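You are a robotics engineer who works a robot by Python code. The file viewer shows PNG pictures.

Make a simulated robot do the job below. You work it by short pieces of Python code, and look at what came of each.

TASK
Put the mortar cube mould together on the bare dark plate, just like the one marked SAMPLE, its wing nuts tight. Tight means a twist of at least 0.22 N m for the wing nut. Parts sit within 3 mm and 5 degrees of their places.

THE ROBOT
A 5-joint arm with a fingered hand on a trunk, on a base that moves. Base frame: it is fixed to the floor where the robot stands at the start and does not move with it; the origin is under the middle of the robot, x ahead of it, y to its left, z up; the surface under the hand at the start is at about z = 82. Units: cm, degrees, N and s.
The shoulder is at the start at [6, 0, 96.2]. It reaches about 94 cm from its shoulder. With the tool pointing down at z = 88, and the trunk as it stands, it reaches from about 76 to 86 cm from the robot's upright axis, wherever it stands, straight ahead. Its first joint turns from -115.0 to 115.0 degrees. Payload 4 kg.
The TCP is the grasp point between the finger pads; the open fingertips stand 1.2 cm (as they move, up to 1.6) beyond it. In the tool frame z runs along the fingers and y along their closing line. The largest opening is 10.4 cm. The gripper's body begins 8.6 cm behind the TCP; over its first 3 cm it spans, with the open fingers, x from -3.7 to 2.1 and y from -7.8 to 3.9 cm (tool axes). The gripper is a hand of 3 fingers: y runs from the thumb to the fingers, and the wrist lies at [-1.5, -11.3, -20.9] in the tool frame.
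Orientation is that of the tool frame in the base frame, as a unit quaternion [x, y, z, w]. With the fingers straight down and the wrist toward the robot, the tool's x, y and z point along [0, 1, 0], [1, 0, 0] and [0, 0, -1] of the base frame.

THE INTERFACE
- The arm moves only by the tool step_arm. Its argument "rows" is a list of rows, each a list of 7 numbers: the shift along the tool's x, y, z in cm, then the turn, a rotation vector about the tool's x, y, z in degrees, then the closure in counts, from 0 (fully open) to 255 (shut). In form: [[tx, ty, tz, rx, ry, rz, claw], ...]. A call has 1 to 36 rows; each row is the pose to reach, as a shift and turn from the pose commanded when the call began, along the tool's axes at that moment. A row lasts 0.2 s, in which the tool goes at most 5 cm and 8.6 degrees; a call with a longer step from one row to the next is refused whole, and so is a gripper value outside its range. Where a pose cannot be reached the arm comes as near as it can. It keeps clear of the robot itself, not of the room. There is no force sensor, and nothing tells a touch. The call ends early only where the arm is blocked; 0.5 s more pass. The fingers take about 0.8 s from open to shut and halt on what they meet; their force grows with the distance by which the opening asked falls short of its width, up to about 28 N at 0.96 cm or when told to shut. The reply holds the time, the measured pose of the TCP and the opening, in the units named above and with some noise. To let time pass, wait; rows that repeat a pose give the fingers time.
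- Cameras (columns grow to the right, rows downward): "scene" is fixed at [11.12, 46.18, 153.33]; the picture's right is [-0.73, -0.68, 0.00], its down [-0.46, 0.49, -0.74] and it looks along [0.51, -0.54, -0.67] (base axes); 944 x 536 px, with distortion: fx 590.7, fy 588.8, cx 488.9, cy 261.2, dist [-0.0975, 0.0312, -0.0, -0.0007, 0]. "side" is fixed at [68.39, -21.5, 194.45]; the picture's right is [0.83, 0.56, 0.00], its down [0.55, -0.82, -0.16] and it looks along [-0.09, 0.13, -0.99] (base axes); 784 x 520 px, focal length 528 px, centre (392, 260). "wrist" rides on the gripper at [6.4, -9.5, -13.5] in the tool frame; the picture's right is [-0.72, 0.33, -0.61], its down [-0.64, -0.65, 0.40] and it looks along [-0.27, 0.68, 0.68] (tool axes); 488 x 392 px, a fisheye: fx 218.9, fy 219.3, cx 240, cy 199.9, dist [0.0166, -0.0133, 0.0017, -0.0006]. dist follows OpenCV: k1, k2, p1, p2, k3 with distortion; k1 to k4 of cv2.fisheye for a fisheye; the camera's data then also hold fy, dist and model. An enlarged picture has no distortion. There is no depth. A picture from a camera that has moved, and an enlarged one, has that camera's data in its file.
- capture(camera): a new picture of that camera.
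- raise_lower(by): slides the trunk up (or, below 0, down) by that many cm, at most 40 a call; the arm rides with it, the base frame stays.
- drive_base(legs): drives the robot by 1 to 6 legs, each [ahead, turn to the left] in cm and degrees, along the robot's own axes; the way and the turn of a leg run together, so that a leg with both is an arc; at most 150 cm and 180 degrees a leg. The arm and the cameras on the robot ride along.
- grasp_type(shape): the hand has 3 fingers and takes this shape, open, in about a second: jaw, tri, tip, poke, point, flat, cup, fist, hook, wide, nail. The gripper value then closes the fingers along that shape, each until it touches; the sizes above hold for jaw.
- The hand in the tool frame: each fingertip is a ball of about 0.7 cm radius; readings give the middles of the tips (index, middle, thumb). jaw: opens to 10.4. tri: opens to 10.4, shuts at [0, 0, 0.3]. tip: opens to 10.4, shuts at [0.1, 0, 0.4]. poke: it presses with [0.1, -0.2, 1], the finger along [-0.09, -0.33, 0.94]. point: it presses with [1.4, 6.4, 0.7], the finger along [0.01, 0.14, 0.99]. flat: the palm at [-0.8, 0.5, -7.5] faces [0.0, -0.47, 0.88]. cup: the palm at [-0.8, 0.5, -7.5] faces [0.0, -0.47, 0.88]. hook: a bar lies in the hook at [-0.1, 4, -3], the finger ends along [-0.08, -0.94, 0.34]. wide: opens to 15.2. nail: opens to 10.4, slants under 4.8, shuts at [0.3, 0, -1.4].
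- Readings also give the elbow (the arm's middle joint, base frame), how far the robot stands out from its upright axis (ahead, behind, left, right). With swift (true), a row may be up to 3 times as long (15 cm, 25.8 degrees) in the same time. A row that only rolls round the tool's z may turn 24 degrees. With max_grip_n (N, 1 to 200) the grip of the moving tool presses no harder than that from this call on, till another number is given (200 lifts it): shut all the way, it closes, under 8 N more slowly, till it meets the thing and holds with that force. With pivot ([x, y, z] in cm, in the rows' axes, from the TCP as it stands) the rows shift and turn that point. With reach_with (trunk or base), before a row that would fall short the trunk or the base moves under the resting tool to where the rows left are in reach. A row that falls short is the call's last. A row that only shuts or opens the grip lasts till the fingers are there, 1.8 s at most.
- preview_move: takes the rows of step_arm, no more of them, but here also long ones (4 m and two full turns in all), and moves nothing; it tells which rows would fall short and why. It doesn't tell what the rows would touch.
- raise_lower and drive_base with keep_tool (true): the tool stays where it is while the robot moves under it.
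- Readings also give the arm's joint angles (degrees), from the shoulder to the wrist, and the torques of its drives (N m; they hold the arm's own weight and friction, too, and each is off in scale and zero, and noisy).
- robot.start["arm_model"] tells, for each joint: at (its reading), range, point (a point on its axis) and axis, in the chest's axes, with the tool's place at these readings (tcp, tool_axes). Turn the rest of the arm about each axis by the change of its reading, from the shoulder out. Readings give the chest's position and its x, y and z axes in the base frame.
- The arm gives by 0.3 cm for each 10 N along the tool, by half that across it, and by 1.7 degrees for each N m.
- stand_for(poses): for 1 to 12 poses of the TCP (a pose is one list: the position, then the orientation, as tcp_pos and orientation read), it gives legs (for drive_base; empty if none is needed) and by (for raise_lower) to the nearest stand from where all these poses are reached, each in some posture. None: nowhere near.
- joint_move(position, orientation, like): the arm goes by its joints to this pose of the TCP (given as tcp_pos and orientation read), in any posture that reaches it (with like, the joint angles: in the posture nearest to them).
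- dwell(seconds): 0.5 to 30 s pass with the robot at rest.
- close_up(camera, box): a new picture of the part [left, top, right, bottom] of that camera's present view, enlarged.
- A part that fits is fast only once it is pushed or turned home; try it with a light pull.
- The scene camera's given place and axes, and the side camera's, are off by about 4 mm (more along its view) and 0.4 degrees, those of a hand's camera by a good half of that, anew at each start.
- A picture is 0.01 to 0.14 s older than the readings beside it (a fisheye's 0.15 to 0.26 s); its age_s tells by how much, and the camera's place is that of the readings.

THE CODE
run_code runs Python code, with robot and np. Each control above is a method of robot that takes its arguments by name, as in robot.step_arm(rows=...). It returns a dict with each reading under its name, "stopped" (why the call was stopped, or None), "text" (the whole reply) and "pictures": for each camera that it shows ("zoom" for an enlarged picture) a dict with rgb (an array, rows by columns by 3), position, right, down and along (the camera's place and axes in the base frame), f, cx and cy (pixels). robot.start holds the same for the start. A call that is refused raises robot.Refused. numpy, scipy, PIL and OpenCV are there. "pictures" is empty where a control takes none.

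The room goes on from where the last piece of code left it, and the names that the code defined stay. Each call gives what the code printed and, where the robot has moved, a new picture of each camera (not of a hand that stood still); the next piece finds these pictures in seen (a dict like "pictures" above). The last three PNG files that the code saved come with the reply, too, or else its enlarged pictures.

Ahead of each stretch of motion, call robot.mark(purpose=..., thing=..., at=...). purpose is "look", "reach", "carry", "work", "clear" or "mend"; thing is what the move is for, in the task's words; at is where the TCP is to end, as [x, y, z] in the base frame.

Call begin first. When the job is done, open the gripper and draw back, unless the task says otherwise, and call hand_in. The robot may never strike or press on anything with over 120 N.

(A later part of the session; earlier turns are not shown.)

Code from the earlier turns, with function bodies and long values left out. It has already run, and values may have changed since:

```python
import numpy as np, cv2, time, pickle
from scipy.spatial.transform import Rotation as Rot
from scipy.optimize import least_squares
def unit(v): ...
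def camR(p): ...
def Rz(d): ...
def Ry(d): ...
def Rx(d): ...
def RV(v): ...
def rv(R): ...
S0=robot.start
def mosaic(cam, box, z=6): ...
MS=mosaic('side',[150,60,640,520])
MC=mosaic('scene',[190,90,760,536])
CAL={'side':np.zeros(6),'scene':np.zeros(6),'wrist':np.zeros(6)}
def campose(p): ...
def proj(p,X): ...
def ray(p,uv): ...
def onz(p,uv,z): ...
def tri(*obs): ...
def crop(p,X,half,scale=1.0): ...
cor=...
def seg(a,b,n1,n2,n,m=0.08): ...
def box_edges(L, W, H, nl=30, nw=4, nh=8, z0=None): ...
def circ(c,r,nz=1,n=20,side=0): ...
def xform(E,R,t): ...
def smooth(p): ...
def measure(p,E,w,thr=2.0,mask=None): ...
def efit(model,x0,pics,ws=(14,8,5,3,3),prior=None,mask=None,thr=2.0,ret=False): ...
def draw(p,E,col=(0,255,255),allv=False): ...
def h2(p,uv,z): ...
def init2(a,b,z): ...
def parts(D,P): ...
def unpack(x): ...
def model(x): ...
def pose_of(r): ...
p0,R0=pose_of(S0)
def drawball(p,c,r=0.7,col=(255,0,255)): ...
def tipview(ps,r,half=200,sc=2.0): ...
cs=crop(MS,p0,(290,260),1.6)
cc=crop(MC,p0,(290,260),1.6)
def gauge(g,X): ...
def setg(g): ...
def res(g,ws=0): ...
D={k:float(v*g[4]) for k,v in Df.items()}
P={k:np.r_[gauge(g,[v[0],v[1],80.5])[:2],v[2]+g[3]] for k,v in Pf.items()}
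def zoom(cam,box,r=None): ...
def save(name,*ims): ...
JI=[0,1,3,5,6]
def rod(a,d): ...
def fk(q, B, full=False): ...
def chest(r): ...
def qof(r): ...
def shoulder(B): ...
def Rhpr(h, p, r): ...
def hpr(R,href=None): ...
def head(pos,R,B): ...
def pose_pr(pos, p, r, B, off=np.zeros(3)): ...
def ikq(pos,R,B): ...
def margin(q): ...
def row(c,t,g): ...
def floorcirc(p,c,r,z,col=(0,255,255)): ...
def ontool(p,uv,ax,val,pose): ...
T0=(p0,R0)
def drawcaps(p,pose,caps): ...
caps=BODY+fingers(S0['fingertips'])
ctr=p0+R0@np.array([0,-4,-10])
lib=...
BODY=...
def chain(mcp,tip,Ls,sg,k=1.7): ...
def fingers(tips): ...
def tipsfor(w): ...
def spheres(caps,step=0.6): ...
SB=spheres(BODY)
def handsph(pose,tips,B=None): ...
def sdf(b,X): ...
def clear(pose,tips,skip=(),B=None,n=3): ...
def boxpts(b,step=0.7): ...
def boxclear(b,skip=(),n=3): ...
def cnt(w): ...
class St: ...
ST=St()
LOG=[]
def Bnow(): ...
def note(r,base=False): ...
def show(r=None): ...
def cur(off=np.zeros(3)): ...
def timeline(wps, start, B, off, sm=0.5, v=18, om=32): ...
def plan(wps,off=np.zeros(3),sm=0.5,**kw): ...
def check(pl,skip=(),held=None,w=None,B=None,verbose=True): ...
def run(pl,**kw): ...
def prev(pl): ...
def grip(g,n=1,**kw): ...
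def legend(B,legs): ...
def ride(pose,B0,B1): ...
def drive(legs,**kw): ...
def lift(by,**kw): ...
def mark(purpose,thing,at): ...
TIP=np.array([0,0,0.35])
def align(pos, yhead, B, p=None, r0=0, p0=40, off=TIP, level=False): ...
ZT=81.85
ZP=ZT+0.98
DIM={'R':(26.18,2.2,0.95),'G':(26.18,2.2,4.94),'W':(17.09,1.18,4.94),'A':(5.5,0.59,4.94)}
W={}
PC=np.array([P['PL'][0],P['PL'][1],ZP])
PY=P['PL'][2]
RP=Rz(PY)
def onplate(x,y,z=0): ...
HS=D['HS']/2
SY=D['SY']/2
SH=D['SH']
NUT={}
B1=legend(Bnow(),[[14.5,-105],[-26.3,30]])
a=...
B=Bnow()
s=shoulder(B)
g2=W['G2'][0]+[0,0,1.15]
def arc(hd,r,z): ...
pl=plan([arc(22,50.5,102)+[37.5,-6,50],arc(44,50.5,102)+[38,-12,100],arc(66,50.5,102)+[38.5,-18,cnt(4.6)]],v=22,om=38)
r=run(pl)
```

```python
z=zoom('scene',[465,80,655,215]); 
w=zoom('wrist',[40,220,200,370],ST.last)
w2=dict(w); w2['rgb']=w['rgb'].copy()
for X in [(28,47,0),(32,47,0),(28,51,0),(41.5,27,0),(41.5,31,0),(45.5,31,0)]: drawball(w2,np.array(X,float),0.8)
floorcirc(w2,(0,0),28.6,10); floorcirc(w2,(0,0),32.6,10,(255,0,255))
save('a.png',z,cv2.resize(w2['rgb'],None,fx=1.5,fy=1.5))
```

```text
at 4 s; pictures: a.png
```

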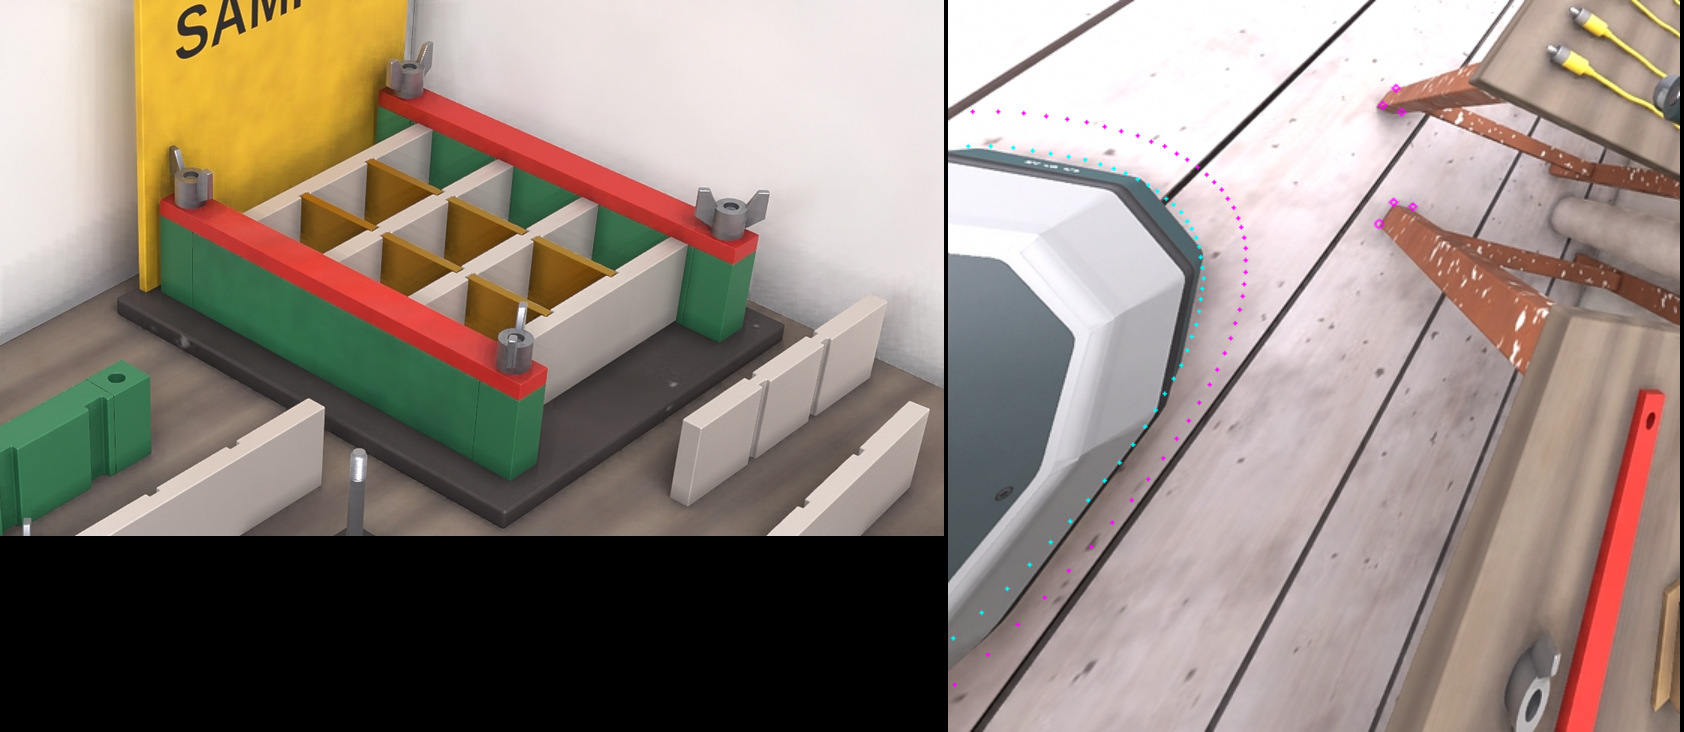

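```python
r=drive([[14.5,-105],[-26.3,30]]); print(r['text'])
B=Bnow(); a=align(g2,-2.33,B,r0=-20); print(a)
pl=plan([list(g2+[-3,0,9])+[a[0],a[1],None],list(g2+[0,0,4.0])+[a[0],a[1],None,0.6]],off=TIP); check(pl); prev(pl)
```

```text
wanted [  7.628  15.99   96.175 -75.   ] got [  8.22   16.42   96.11  -76.761] [8.47, 16.35, -76.7]
t 10.6 tcp [ 59.35   1.22 102.05] err [ 0.104  0.066 -0.08 ] [0.04  0.091 0.036] w 4.55 q [-65.6   0.4 107.3  33.9 -18. ] tq [ 0.62 -9.72 -8.63 -0.8   0.05] B [  8.22   16.42   96.11  -76.761] tips [[0.58, 3.04, 0.42], [-1.16, 2.91, 0.45], [-0.03, -3.09, 0.26]]
time_s: 10.6
tcp_pos: [59.35, 1.22, 102.05]
orientation: [0.684, 0.723, -0.066, 0.07]
grip_width: 4.55
shape: jaw
fingertips: [[0.58, 3.04, 0.42], [-1.16, 2.91, 0.45], [-0.03, -3.09, 0.26]]
joint angles: [-65.6, 0.4, 0.0, 107.3, 0.0, 33.9, -18.0]
joint torques: [0.62, -9.72, 0.07, -8.63, 0.05, -0.8, 0.05]
elbow: [13.86, 9.73, 130.15]
trunk travel left (down, up): [-47.5, 51.5]
robot x, y, heading: [8.47, 16.35, -76.7]
stands out: [29.3, 28.6, 52.6, 32.6]
chest position: [8.22, 16.42, 96.11]
chest axes: [[0.229, -0.9734, 0.0001], [0.9734, 0.229, -0.0002], [0.0001, 0.0001, 1.0]]
cut short: leg 1
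(np.float64(38.70188004616958), np.float64(-19.869266909478288), {'yaw': np.float64(-0.0), 'dip': np.float64(-0.0), 'a': np.float64(-12.3)})
rows 13 joint margin 19.5 q_end [-58.679  53.035  47.74   40.528 -19.869] hand [(2.42, 'G2', 12), (4.22, 'n4', 12), (5.18, 'WA', 11), (5.89, 'R2', 12), (6.61, 'sFL', 5)] held []
every row is in reach
at 11 s; pictures: scene, wrist, side
```

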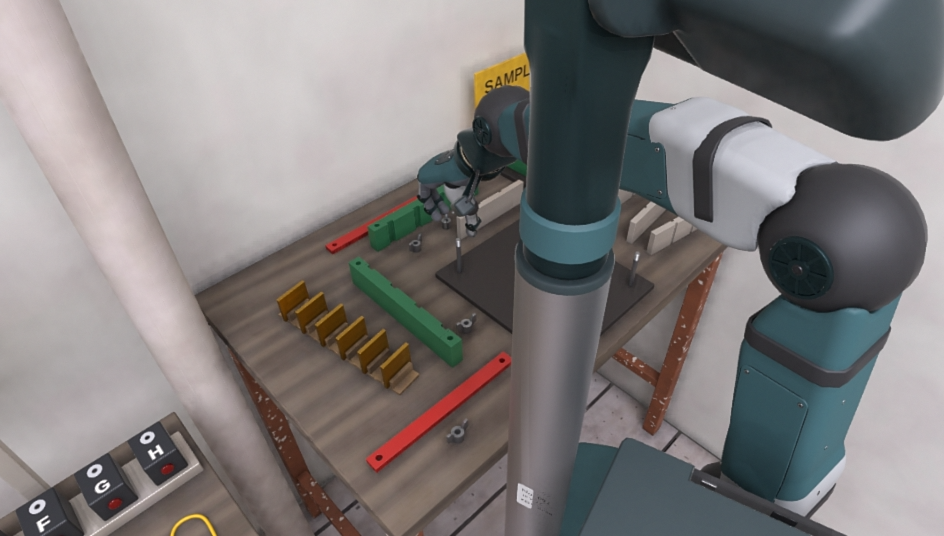

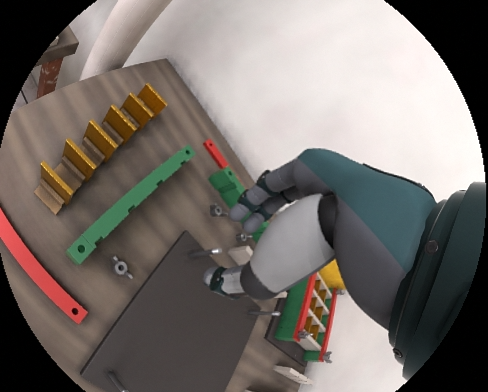

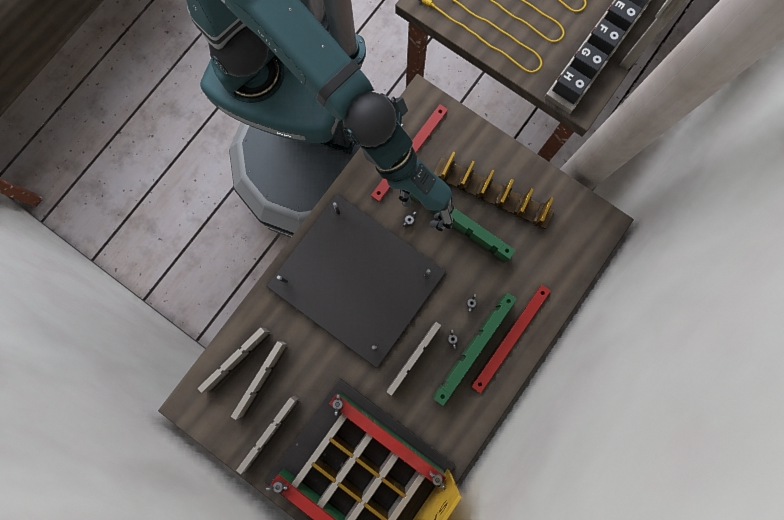

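```python
run(pl)
lib = r'''
CAM0={k:dict(robot.start['pictures'][k],cam=k) for k in('side','scene')}
def wristcam(r=None):
    r=r or ST.last; p,R=pose_of(r); w=robot.start['pictures']['wrist']; p0,R0=pose_of(robot.start); M=R@R0.T
    d={k:v for k,v in w.items() if k!='rgb'}; d.update(position=p+M@(w['position']-p0),right=M@w['right'],down=M@w['down'],along=M@w['along'],cam='wrist',Rt=R); return d
def zat(cam,X,z=6):
    P=wristcam() if cam=='wrist' else CAM0[cam]; H,Wd={'side':(520,784),'scene':(536,944),'wrist':(392,488)}[cam]
    u=proj(P,np.array(X,float)); w,h=Wd/z,H/z
    if cam=='wrist': w=h=Wd/z
    x=np.clip(u[0]-w/2,0,Wd-w); y=np.clip(u[1]-h/2,0,H-h)
    return zoom(cam,[x,y,x+w,y+h],ST.last)
def tipsdraw(p,r=None):
    r=r or ST.last; d=dict(p); d['rgb']=p['rgb'].copy(); d.pop('sm',None); c,R=pose_of(r)
    for t in r['fingertips']: drawball(d,c+R@np.array(t))
    return d
def pmodel(kind):
    L,Wd,H=DIM[kind]; E=[box_edges(L,Wd,H,nl={'A':16,'W':44}.get(kind,66),nw=2 if kind=='A' else 4,nh=14 if H>2 else 2)]
    if kind in 'RG':
        for s in(-1,1): E.append(circ([s*HS,0,H/2],0.457,n=28))
    E=np.vstack(E)
    if kind in 'GW':   # leave out the groove mouths
        gx=[-9.3,-3.1,3.1,9.3] if kind=='G' else [-2.8,2.8]; hw=0.85 if kind=='G' else 0.55
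        E=E[~((np.min(abs(E[:,:1]-np.array(gx)),1)<hw)&(abs(E[:,3])>0.9))]
    return E
EM={k:pmodel(k) for k in DIM}
def occl(skip=(),extra=0.25):
    S=handsph(pose_of(ST.last),ST.last['fingertips'],Bnow()); B=Bnow()
    m=B[:3]*[1,1,0]+Rz(B[3])@MAST; S=np.vstack([S,spheres([(m+[0,0,60],m+[0,0,160],2.4)])])
    def mask(p,X):
        C,_=campose(p); d=X-C; L=np.linalg.norm(d,axis=1); d=d/L[:,None]; c=S[:,:3]-C; t=d@c.T; cc=(c*c).sum(1)
        use=np.sqrt(cc)>S[:,3]+1.5
        ok=~(((cc-t*t<(S[:,3]+extra)**2)&(t<L[:,None]+0.3)&(t>0))[:,use]).any(1)
        for k,(bc,R,h) in W.items():
            if k in skip or k in('table','wallR','wallF','rack','sample','sign'): continue
            o=(C-bc)@R; dd=d@R+1e-9; t1=(-h-o)/dd; t2=(h-o)/dd; tn=np.minimum(t1,t2).max(1); tf=np.maximum(t1,t2).min(1)
            ok&=~((tn<tf)&(tn<L-0.25)&(tn>0))
        return ok
    return mask
MAST=np.array([-13.9,14.5,0])
def track(name,guess,pics,ws=(16,10,6,3,3),sig=(1.0,5.0),thr=2.0,out='a.png',E0=None,half=None):
    E0=EM[name[0]] if E0 is None else E0; c,R=guess[:2]; mk=occl((name,))
    mod=lambda x: xform(E0,RV(x[3:])@R,c+x[:3])
    x,q,sd=efit(mod,np.zeros(6),pics,ws=ws,prior=lambda x:np.r_[x[:3]/sig[0],x[3:]/sig[1]],mask=mk,thr=thr,ret=True)
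    c2,R2=c+x[:3],RV(x[3:])@R; E=mod(x)
    print(name,'c',c2,'yaw,pitch,roll',ypr(R2),'moved',x,'fit',q,'sd',sd)
    if out:
        ims=[draw(p,E[mk(p,E[:,:3])])['rgb'] for p in pics]; sheet(out,ims)
    return c2,R2
def ypr(R): return Rot.from_matrix(R).as_euler('ZYX',degrees=True)
def sheet(name,ims,wmax=1900):
    ims=[i['rgb'] if isinstance(i,dict) else i for i in ims]; rows=[[]]
    for i in ims:
        if sum(j.shape[1]+4 for j in rows[-1])+i.shape[1]>wmax and rows[-1]: rows.append([])
        rows[-1].append(i)
    rows=[np.hstack([np.pad(i,((0,max(j.shape[0] for j in r)-i.shape[0]+4),(0,4),(0,0))) for i in r]) for r in rows]
    Wd=max(r.shape[1] for r in rows); save(name,np.vstack([np.pad(r,((0,0),(0,Wd-r.shape[1]),(0,0))) for r in rows]))
def inhand(obj,pose=None):
    p,R=pose or ST.cmd; return (R.T@(obj[0]-p),R.T@obj[1])
def held(G,pose=None):
    p,R=pose or ST.cmd; return (p+R@G[0],R@G[1])
'''
open('lib5.py','w').write(lib); exec(lib)
pics=[zat('side',g2+[0,0,2]),zat('scene',g2+[0,0,2]),zat('wrist',g2+[0,0,2],4)]
sheet('a.png',[tipsdraw(draw(p,xform(EM['G'],W['G2'][1],W['G2'][0]))) for p in pics])
```

```text
t 13.7 tcp [ 82.66 -12.96  89.61] err [ 0.166  0.041 -0.202] [ 0.171  0.14  -0.13 ] w 4.55 q [-58.7  53.1  47.9  40.5 -19.7] tq [  0.41 -23.73  -8.57  -0.66   0.1 ] B [  8.22   16.42   96.11  -76.756] tips [[0.58, 3.04, 0.42], [-1.16, 2.91, 0.45], [-0.03, -3.09, 0.26]]
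at 14 s; pictures: scene, wrist, side, a.png
```

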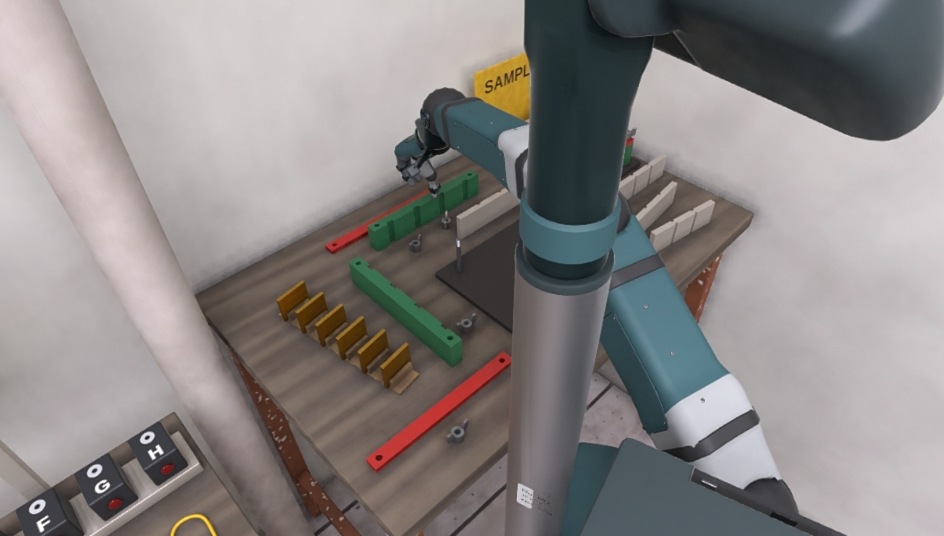

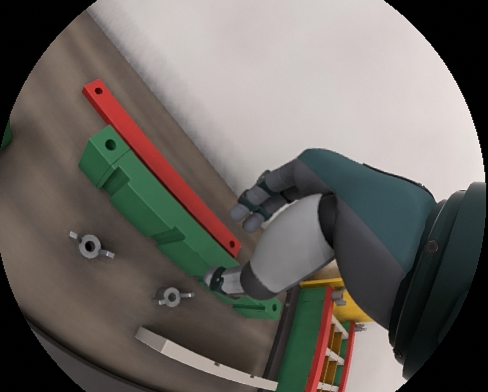

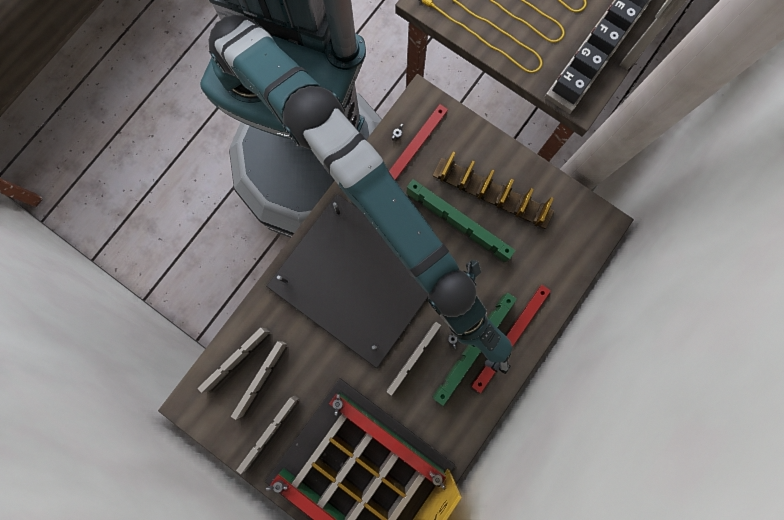

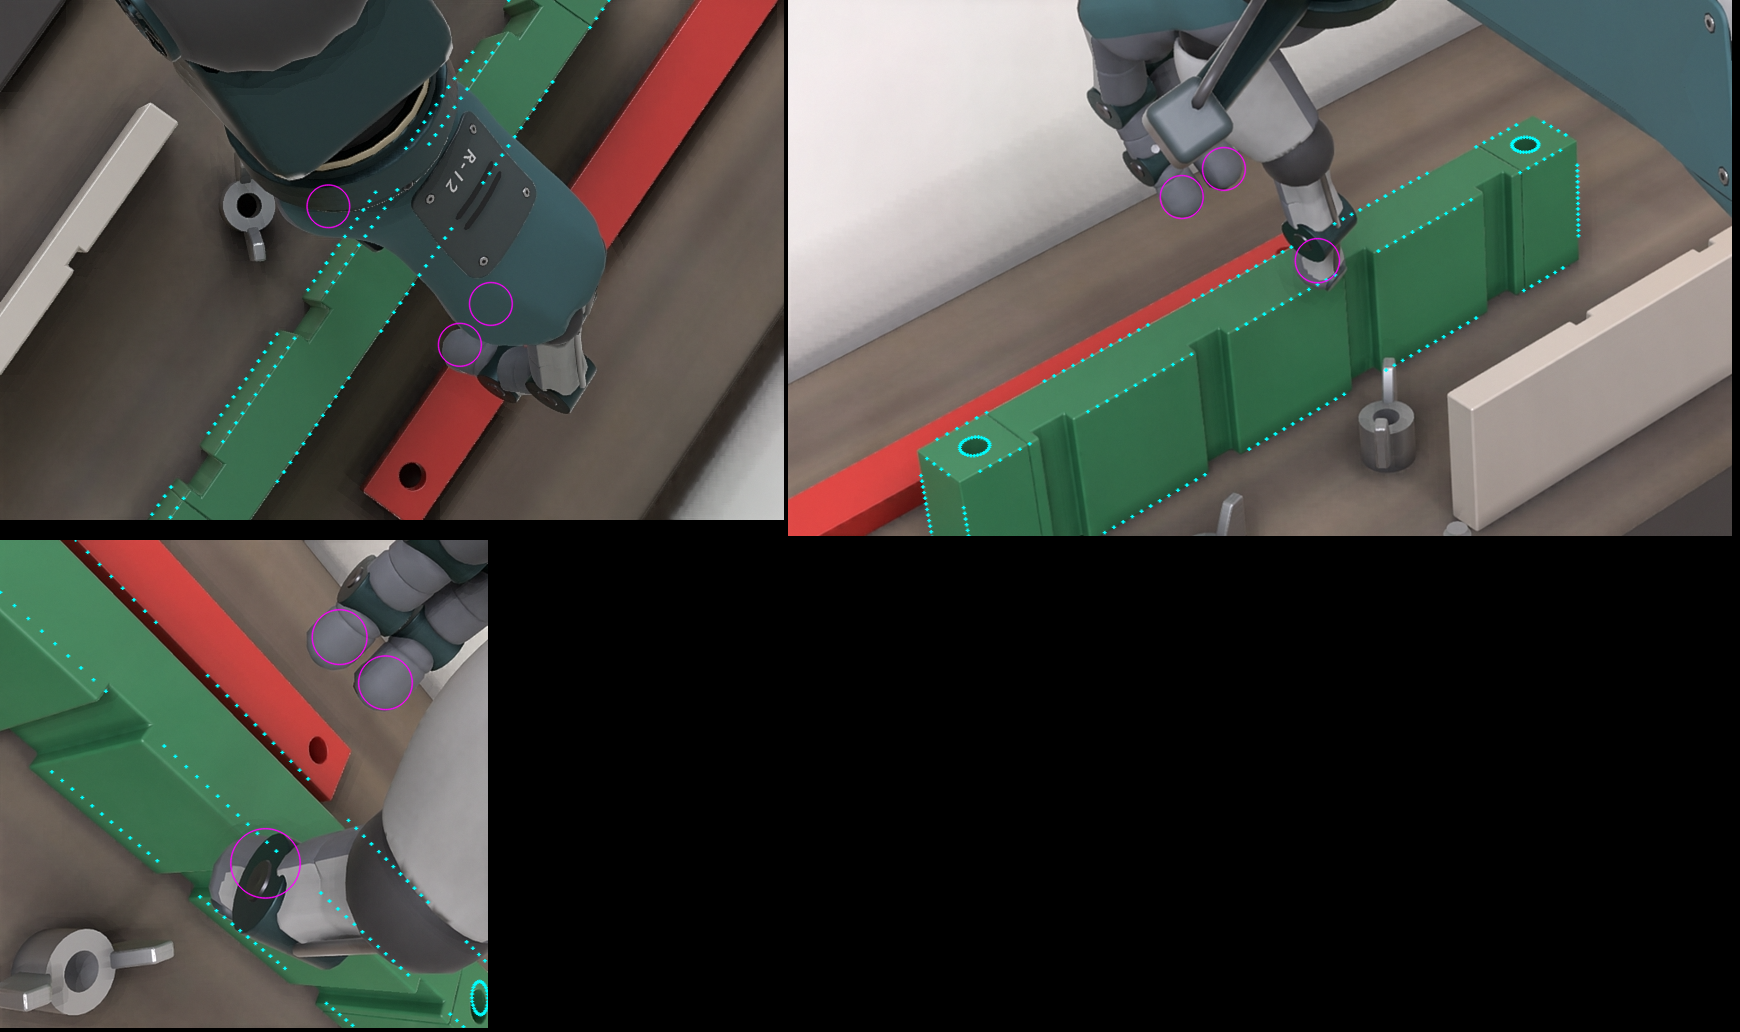

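```python
WCAL=[]
def wcal_add(keys,X=None):
    pics=[zoom('wrist',b,ST.last) for b in([40,60,200,220],[120,180,280,340],[180,230,340,390],[40,180,200,340])]
    E=np.vstack([xform(EM[k[0]],W[k][1],W[k][0]) for k in keys]); mk=occl(keys,0.4)
    def mod(x): CAL['wrist']=x.copy(); return E
    c0=CAL['wrist'].copy()
    x,q,sd=efit(mod,c0,pics,ws=(8,5,3,3),prior=lambda x:x/0.3*0.5,mask=mk,ret=True); print('wrist',x,q,sd); CAL['wrist']=x
    sheet('a.png',[draw(p,E[mk(p,E[:,:3])]) for p in pics]); return x
xw=wcal_add(['G2','R2','WA'])
e=pose_of(ST.last)[0]-ST.cmd[0]
pl=plan([list(g2-e)+[None,None,None,0.4]],off=TIP); check(pl); run(pl)
grip(255,1,max_grip_n=20)
tq0=np.array(ST.last['joint torques'])
```

```text
wrist [-0.227  0.527  0.221  0.332  0.008  0.116] (814, 0.19, 1.0) [0.017 0.013 0.01  0.04  0.036 0.02 ]
rows 6 joint margin 46.1 q_end [-58.605  53.989  52.146  35.167 -19.869] hand [(0.42, 'n4', 5), (1.01, 'G2', 5), (2.31, 'R2', 5), (2.93, 'table', 5), (3.48, 'WA', 3)] held []
t 15.2 tcp [ 82.41 -12.98  85.86] err [ 0.082  0.062 -0.154] [ 0.092  0.222 -0.071] w 4.55 q [-58.6  53.8  52.7  34.9 -19.8] tq [  0.13 -23.99  -8.08  -0.79   0.11] B [  8.223  16.417  96.11  -76.754] tips [[0.58, 3.04, 0.42], [-1.16, 2.91, 0.45], [-0.03, -3.09, 0.26]]
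t 17.1 tcp [ 82.39 -12.85  85.93] err [ 0.062  0.192 -0.084] [ 0.089  0.061 -0.054] w 1.4 q [-58.7  53.9  52.7  34.8 -19.7] tq [  0.83 -23.25  -7.52  -0.12   0.04] B [  8.23   16.415  96.11  -76.752] tips [[0.57, 1.43, 0.48], [-1.13, 1.53, 0.43], [0.07, -1.74, 0.31]]
at 17 s; pictures: scene, wrist, side, a.png
```

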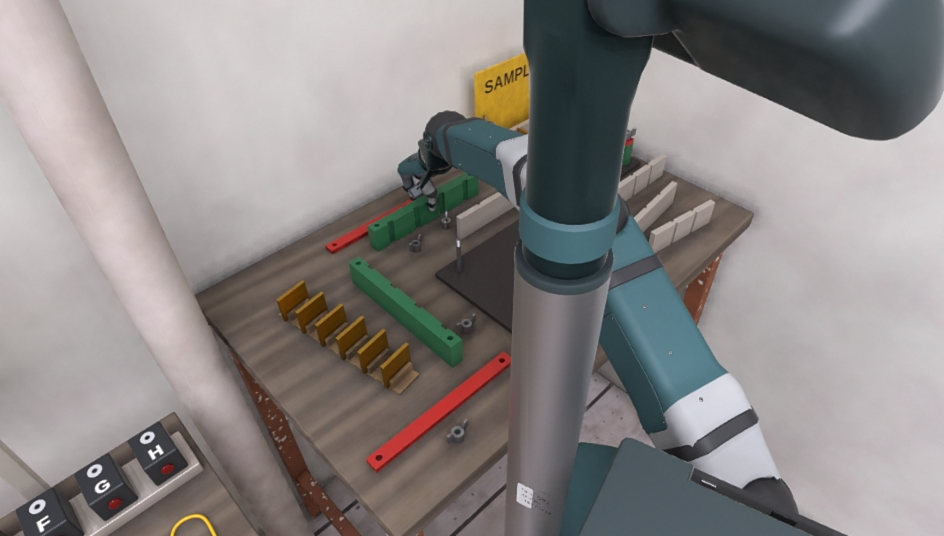

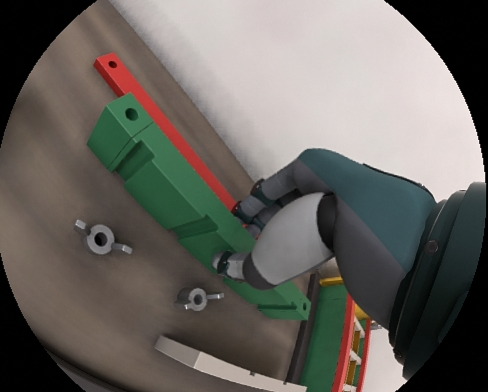

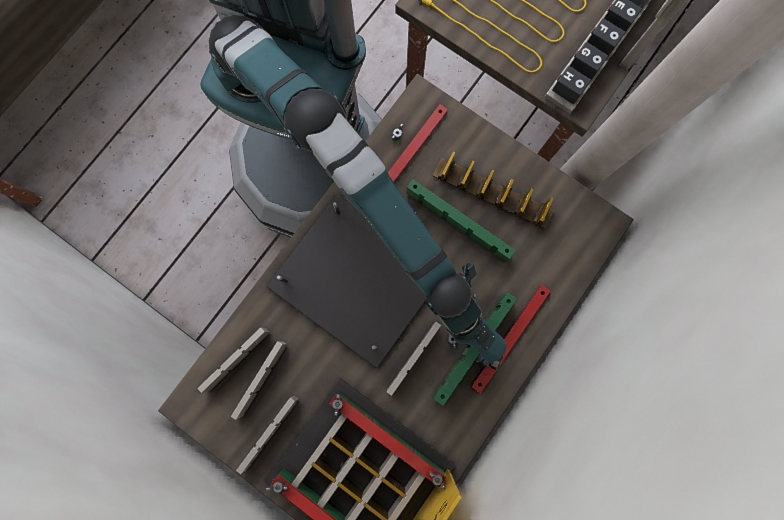

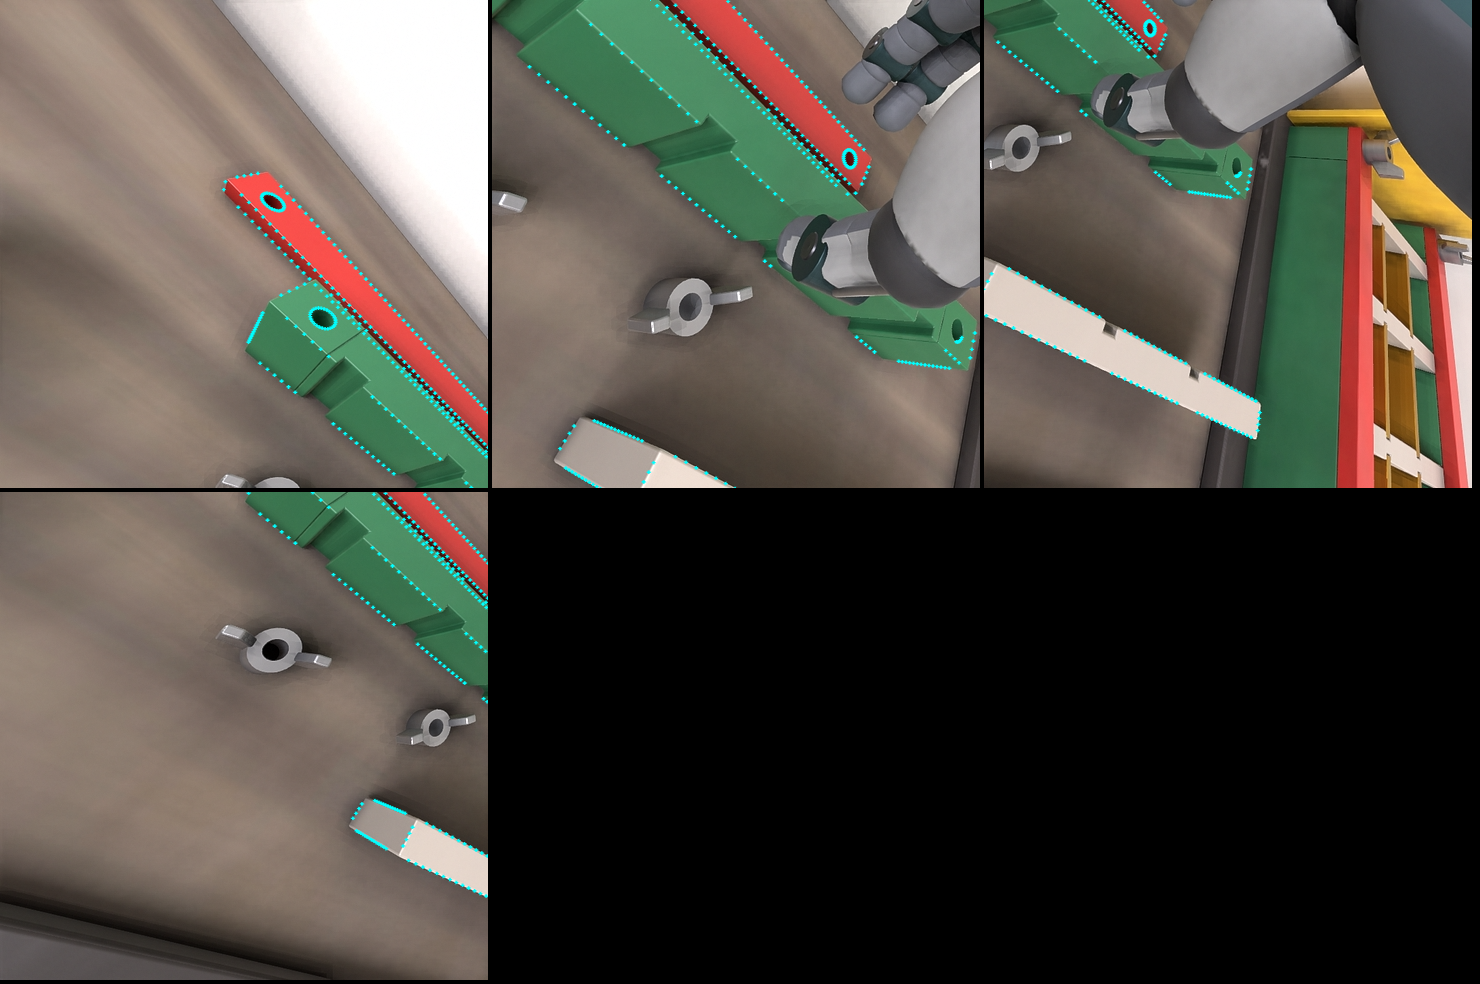

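```python
def barpics(c,R,L=11,wrist=True,scene=True):
    ps=[]
    for s in(-1,1):
        X=c+R@[s*L,0,0]; ps.append(zat('side',X))
        if scene: ps.append(zat('scene',X))
    return ps
def wpics(c,R,L=9,z=3.5): return [zat('wrist',c+R@[s*L,0,0],z) for s in(-1,0,1)]
o=track('G2',W['G2'],barpics(*W['G2'][:2]),out=None)
sheet('a.png',[tipsdraw(zat('scene',g2)),tipsdraw(zat('side',g2)),zat('wrist',g2,5)])
```

```text
G2 c [ 82.488 -13.08   84.294] yaw,pitch,roll [87.726 -0.134  0.058] moved [-0.003 -0.005 -0.026  0.136  0.052  0.056] fit (401, 0.25, 0.98) sd [0.006 0.005 0.007 0.043 0.101 0.027]
at 17 s; pictures: a.png
```

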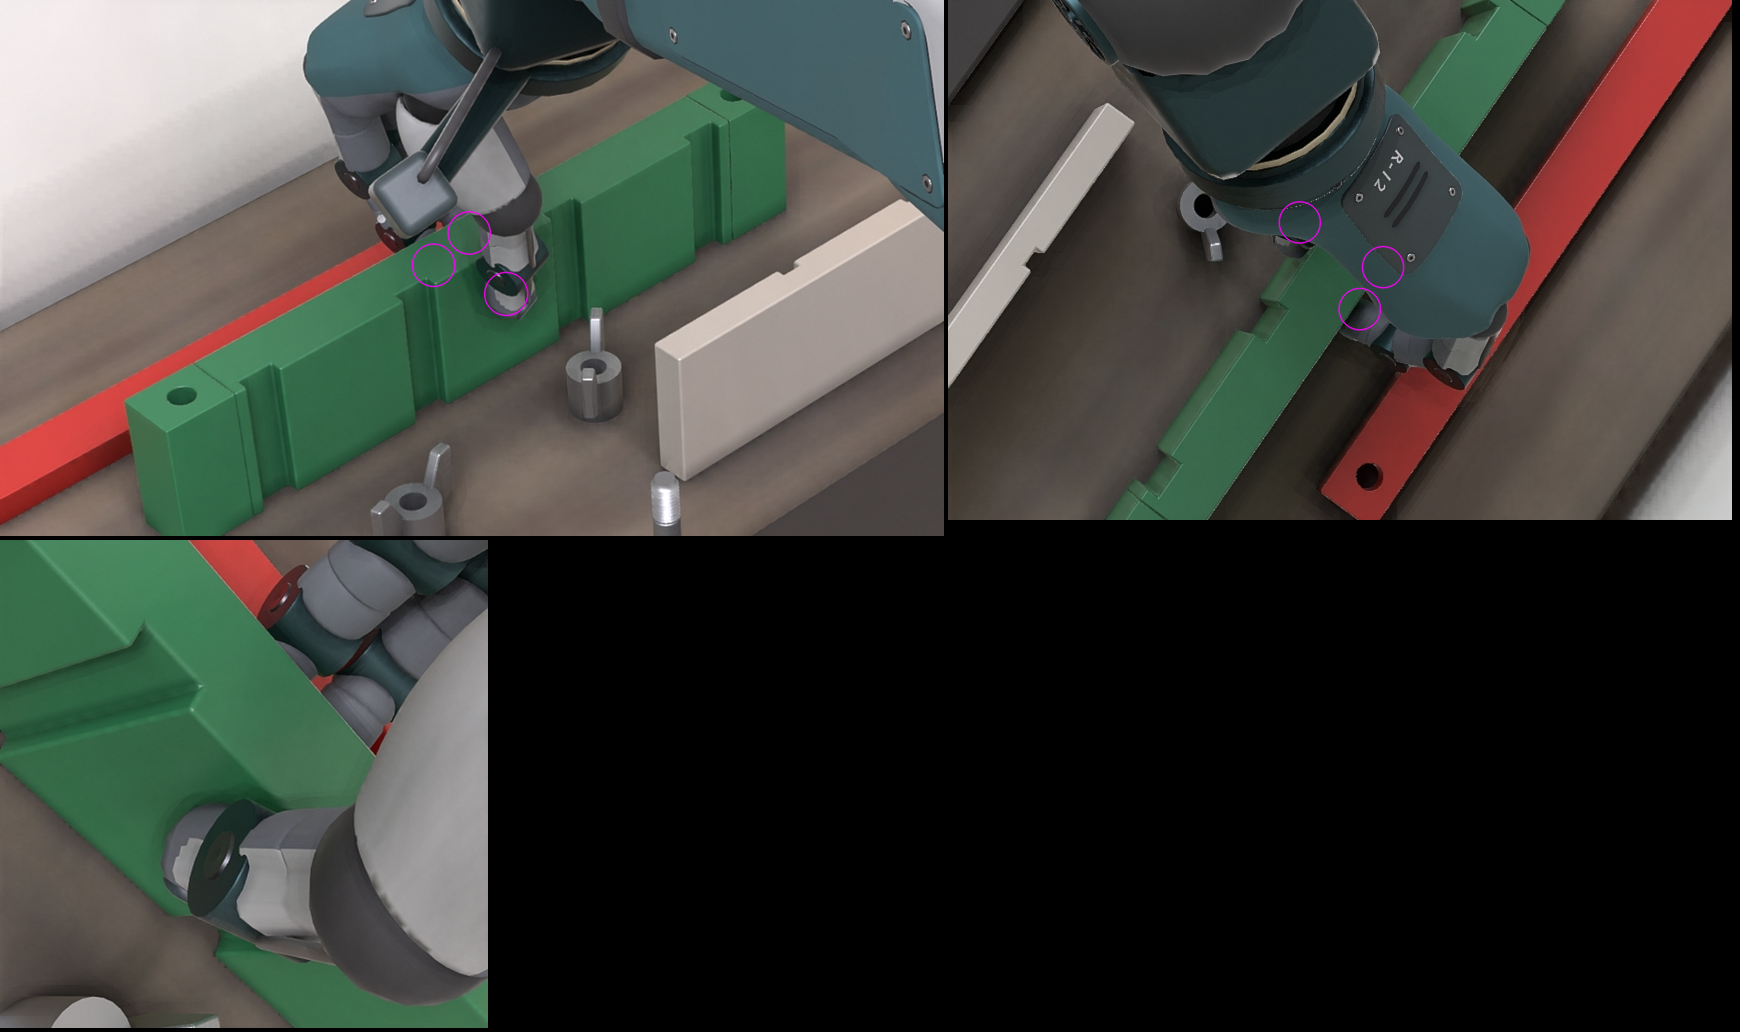

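```python
G=inhand(o); H_=W.pop('G2')[2]; c=cur(TIP)
tgt=onplate(0,0,0); tgt[2]=c[2]+0.98
mark('carry','green end wall (far one)',tgt)
pl=plan([[c[0],c[1],c[2]+3,None,None,None,0.5],[c[0]-1.5,c[1],c[2]+10.8,None,None,None,0.8],[tgt[0]+1,tgt[1],c[2]+10.8,None,None,None,0.9],[tgt[0],tgt[1],c[2]+8,None,None,None,0.7],[tgt[0],tgt[1],tgt[2]+0.7,None,None,None,0.55]],off=TIP)
check(pl,held=(G[0],G[1],H_),w=2.0,skip=('table',)); prev(pl)
run(pl)
o=held(G); o=track('G2',o,barpics(*o)); print(inhand(o)[0],G[0])
```

```text
rows 20 joint margin 23.4 q_end [-47.107  10.677 120.064  10.562 -19.869] hand [(1.13, 'n4', 0), (3.35, 'R2', 0), (3.63, 'plate', 19), (4.28, 'WA', 0), (5.29, 'n3', 0)] held [(0.64, 'plate', 19), (1.75, 'n4', 2), (2.07, 'n2', 18), (2.14, 'sFR', 9), (2.19, 'sFL', 10)]
every row is in reach
t 21.7 tcp [ 54.08 -14.48  87.7 ] err [ 0.055 -0.017  0.006] [ 0.066 -0.128 -0.144] w 1.4 q [-47.1  10.6 120.4  10.3 -19.8] tq [  0.2  -16.12 -10.03  -1.45   0.14] B [  8.234  16.41   96.11  -76.751] tips [[0.69, 1.32, 0.42], [-1.13, 1.53, 0.43], [0.07, -1.74, 0.31]]
G2 c [ 53.812 -14.516  85.953] yaw,pitch,roll [77.154  1.822  0.679] moved [-0.361  0.016 -0.02  -1.761  1.056  0.913] fit (227, 0.26, 1.0) sd [0.007 0.005 0.04  0.155 0.11  0.028]
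[ 0.27  -0.194  1.723] [0.334 0.161 1.688]
at 22 s; pictures: scene, wrist, side, a.png
```

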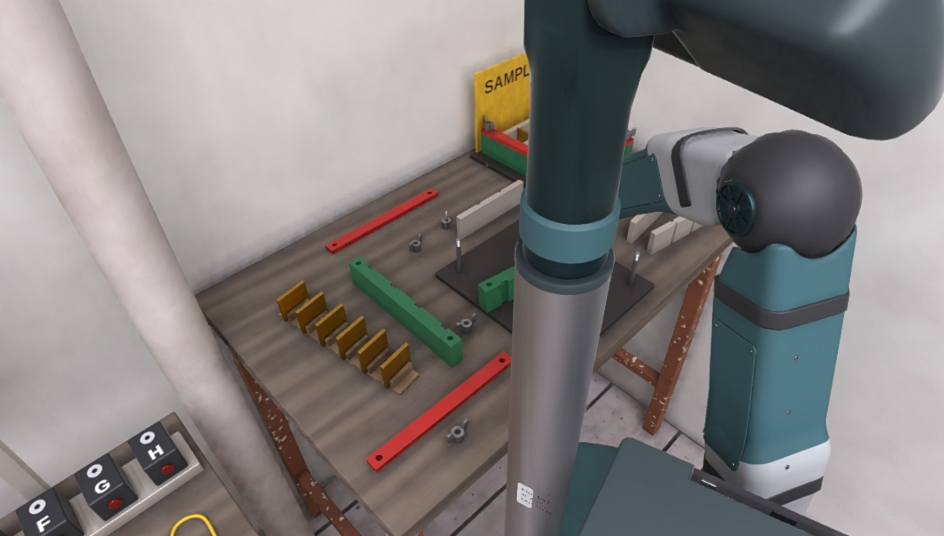

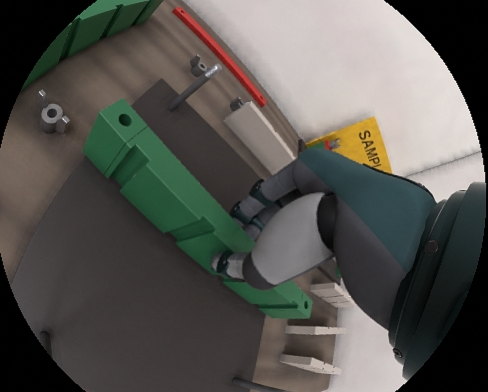

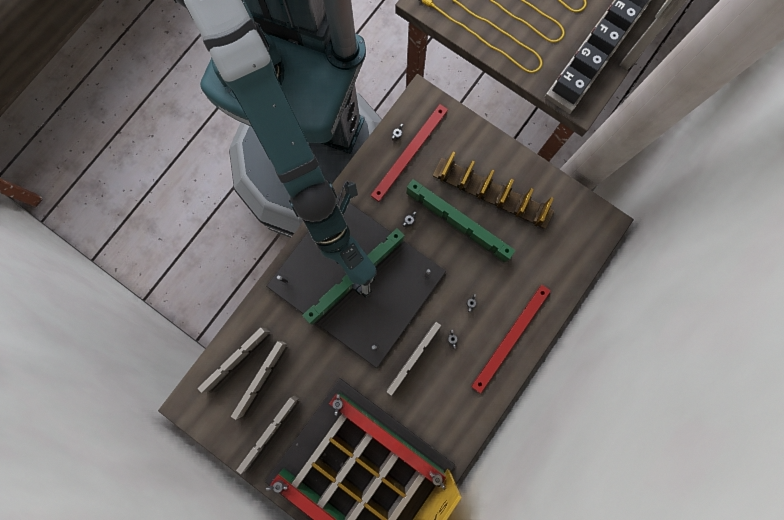

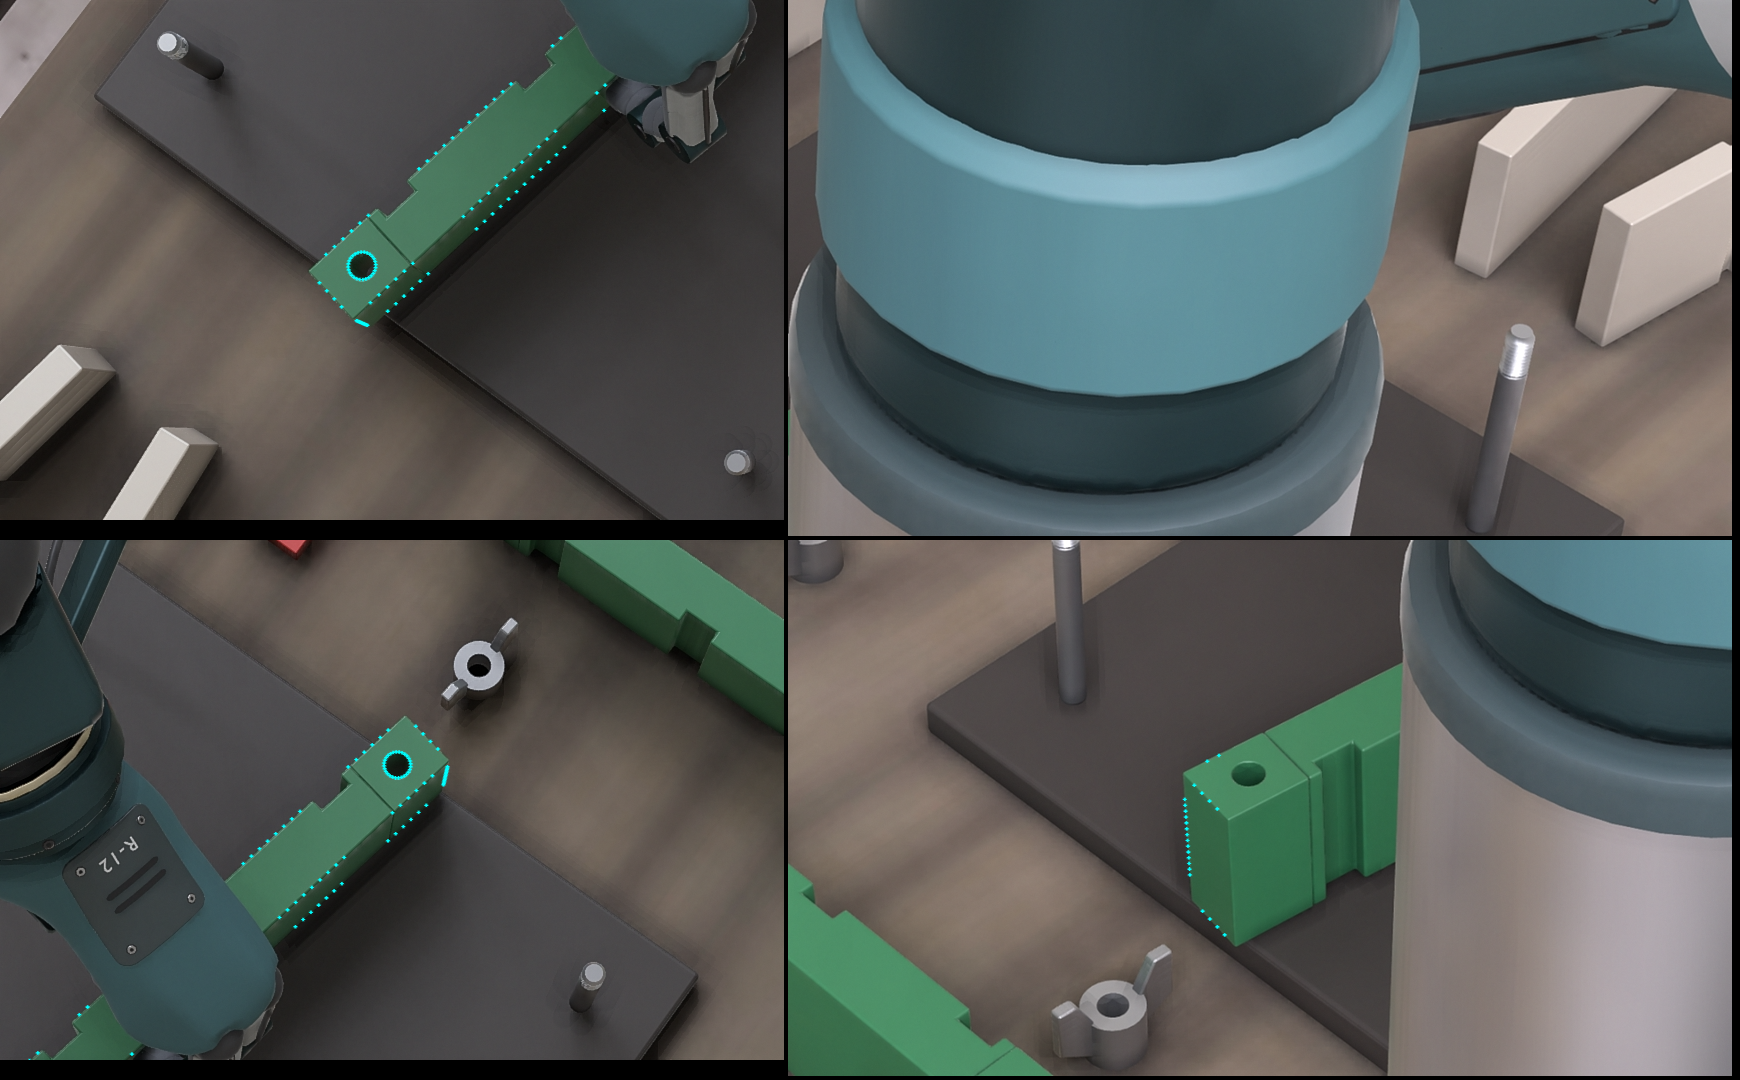

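```python
B=Bnow(); m=onz(CAM0['side'],(345,50),87); print(m,Rz(-B[3])@(m-B[:3]))
def mastfit(x):
    m=B[:3]*[1,1,0]+Rz(B[3])@[x[0],x[1],0]; C,_=campose(CAM0['scene']); d=unit((m-C)*[1,1,0]); n=np.array([-d[1],d[0],0])
    o=[]
    for s,(u,v) in((1,(514,310)),(-1,(604,310))):
        z=min(np.arange(120,153,0.2),key=lambda z:abs(proj(CAM0['scene'],m+s*n*x[2]+[0,0,z])[1]-v)); o.append(proj(CAM0['scene'],m+s*n*x[2]+[0,0,z])[0]-u)
    return np.r_[o,(x[:2]-(Rz(-B[3])@(onz(CAM0['side'],(345,50),87)-B[:3]))[:2])]
s=least_squares(mastfit,[-13.9,14.5,2],diff_step=1e-2); print(s.x,s.fun); MAST=np.r_[s.x[:2],0]
lib = r'''
def studedges(C,zlo=1.0):
    E=[]
    for s in(-1,1):
        for t in(-1,1):
            b=onplate(s*HS,t*SY,0); d=unit((C-b)*[1,1,0]); n=np.array([-d[1],d[0],0])
            for k in(-1,1): E.append(seg(b+k*n*RS+[0,0,zlo],b+k*n*RS+[0,0,SH-0.4],d,d,14,0.0))
            E.append(circ(b+[0,0,SH],0.3,n=16))
    return np.vstack(E)
RS=0.395
EPL=xform(box_edges(29.17,25.163,0.98,nl=60,nw=50,nh=2),RP,onplate(0,0,-0.49))
def statics(C,skip=()):
    return np.vstack([EPL,studedges(C)]+[xform(EM[k[0]],b[1],b[0]) for k,b in W.items() if k[0] in EM and k not in skip])
WC0=CAL['wrist'].copy()
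def track2(name,guess,pics,ws=(16,10,6,3,3),sig=(1.0,5.0),thr=2.0,out='a.png',E0=None,dims=None,wsig=(0.2,0.3)):
    global WC0
    E0=EM[name[0]] if E0 is None else E0; c,R=guess[:2]; dims=np.array(DIM[name[0]])/2 if dims is None else dims
    old=W.pop(name,None); mk=occl(()); wp=[p for p in pics if p['cam']=='wrist']; x=np.zeros(12); CAL['wrist']=WC0.copy()
    ES=statics(campose(wp[0])[0]) if wp else None
    if wp: ES=ES[np.linalg.norm(ES[:,:3]-campose(wp[0])[0],axis=1)<48]
    mod=lambda x: xform(E0,RV(x[3:6])@R,c+x[:3])
    for it,w in enumerate(ws):
        E=mod(x); CAL['wrist']=WC0+x[6:]
        Ms=[measure(p,E,w,thr,mk) for p in pics]
        W[name]=(c+x[:3],RV(x[3:6])@R,dims); Ss=[measure(p,ES,min(w,8),thr,mk) for p in wp]; del W[name]
        def res(x):
            E=mod(x); CAL['wrist']=WC0+x[6:]
            r=[((proj(p,E[i,:3])-q)*n).sum(1) for p,(i,q,n) in zip(pics,Ms)]+[((proj(p,ES[i,:3])-q)*n).sum(1) for p,(i,q,n) in zip(wp,Ss)]
            return np.concatenate(r+[x[:3]/sig[0],x[3:6]/sig[1],x[6:9]/wsig[0],x[9:]/wsig[1]])
        s=least_squares(res,x,loss='cauchy',f_scale=max(0.7,w/4),x_scale='jac',max_nfev=25); x=s.x
    r=res(x); sd=np.sqrt(np.diag(np.linalg.pinv(s.jac.T@s.jac))); E=mod(x); c2,R2=c+x[:3],RV(x[3:6])@R
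    n0=sum(len(m[0]) for m in Ms)
    print(name,'c',c2,'plate',RP.T@(c2-PC),'ypr',ypr(RP.T@R2),'moved',x[:6],'sd',sd[:6],'fit',n0,round(np.mean(abs(r[:n0])<1.5),2),len(r)-n0,round(np.mean(abs(r[n0:])<1.5),2),'wcam',WC0+x[6:])
    if out:
        ims=[draw(p,E[mk(p,E[:,:3])]) for p in pics]; W[name]=(c2,R2,dims)
        ims=[draw(p,ES[mk(p,ES[:,:3])],(255,0,255)) if p['cam']=='wrist' else p for p in ims]; del W[name]; sheet(out,ims)
    if old is not None: W[name]=(c2,R2,dims)
    if wp: WC0=WC0+0.7*x[6:]
    return c2,R2
def wall(z=3.0): return [zoom('wrist',b,ST.last) for b in([40,60,190,210],[130,170,280,320],[190,240,340,390],[20,190,170,340])]
'''
open('lib6.py','w').write(lib); exec(lib)
o=track2('G2',o,[zat('side',o[0]+o[1]@[s*10,0,0]) for s in(-1,1)]+[zat('scene',o[0]+o[1]@[11,0,0])]+wall())
```

```text
[23.857 25.84  87.   ] [-5.598 17.368 -9.11 ]
[-5.595 17.359  2.654] [-0.    -0.     0.003 -0.009]
G2 c [ 53.823 -14.517  85.952] plate [-0.184  0.011  3.122] ypr [79.485  1.755  0.499] moved [ 0.011 -0.001 -0.002  0.025 -0.19  -0.012] sd [0.004 0.005 0.008 0.04  0.068 0.02 ] fit 596 0.99 576 0.93 wcam [-0.143  0.398  0.498  0.097 -0.058  0.113]
at 22 s; pictures: a.png
```

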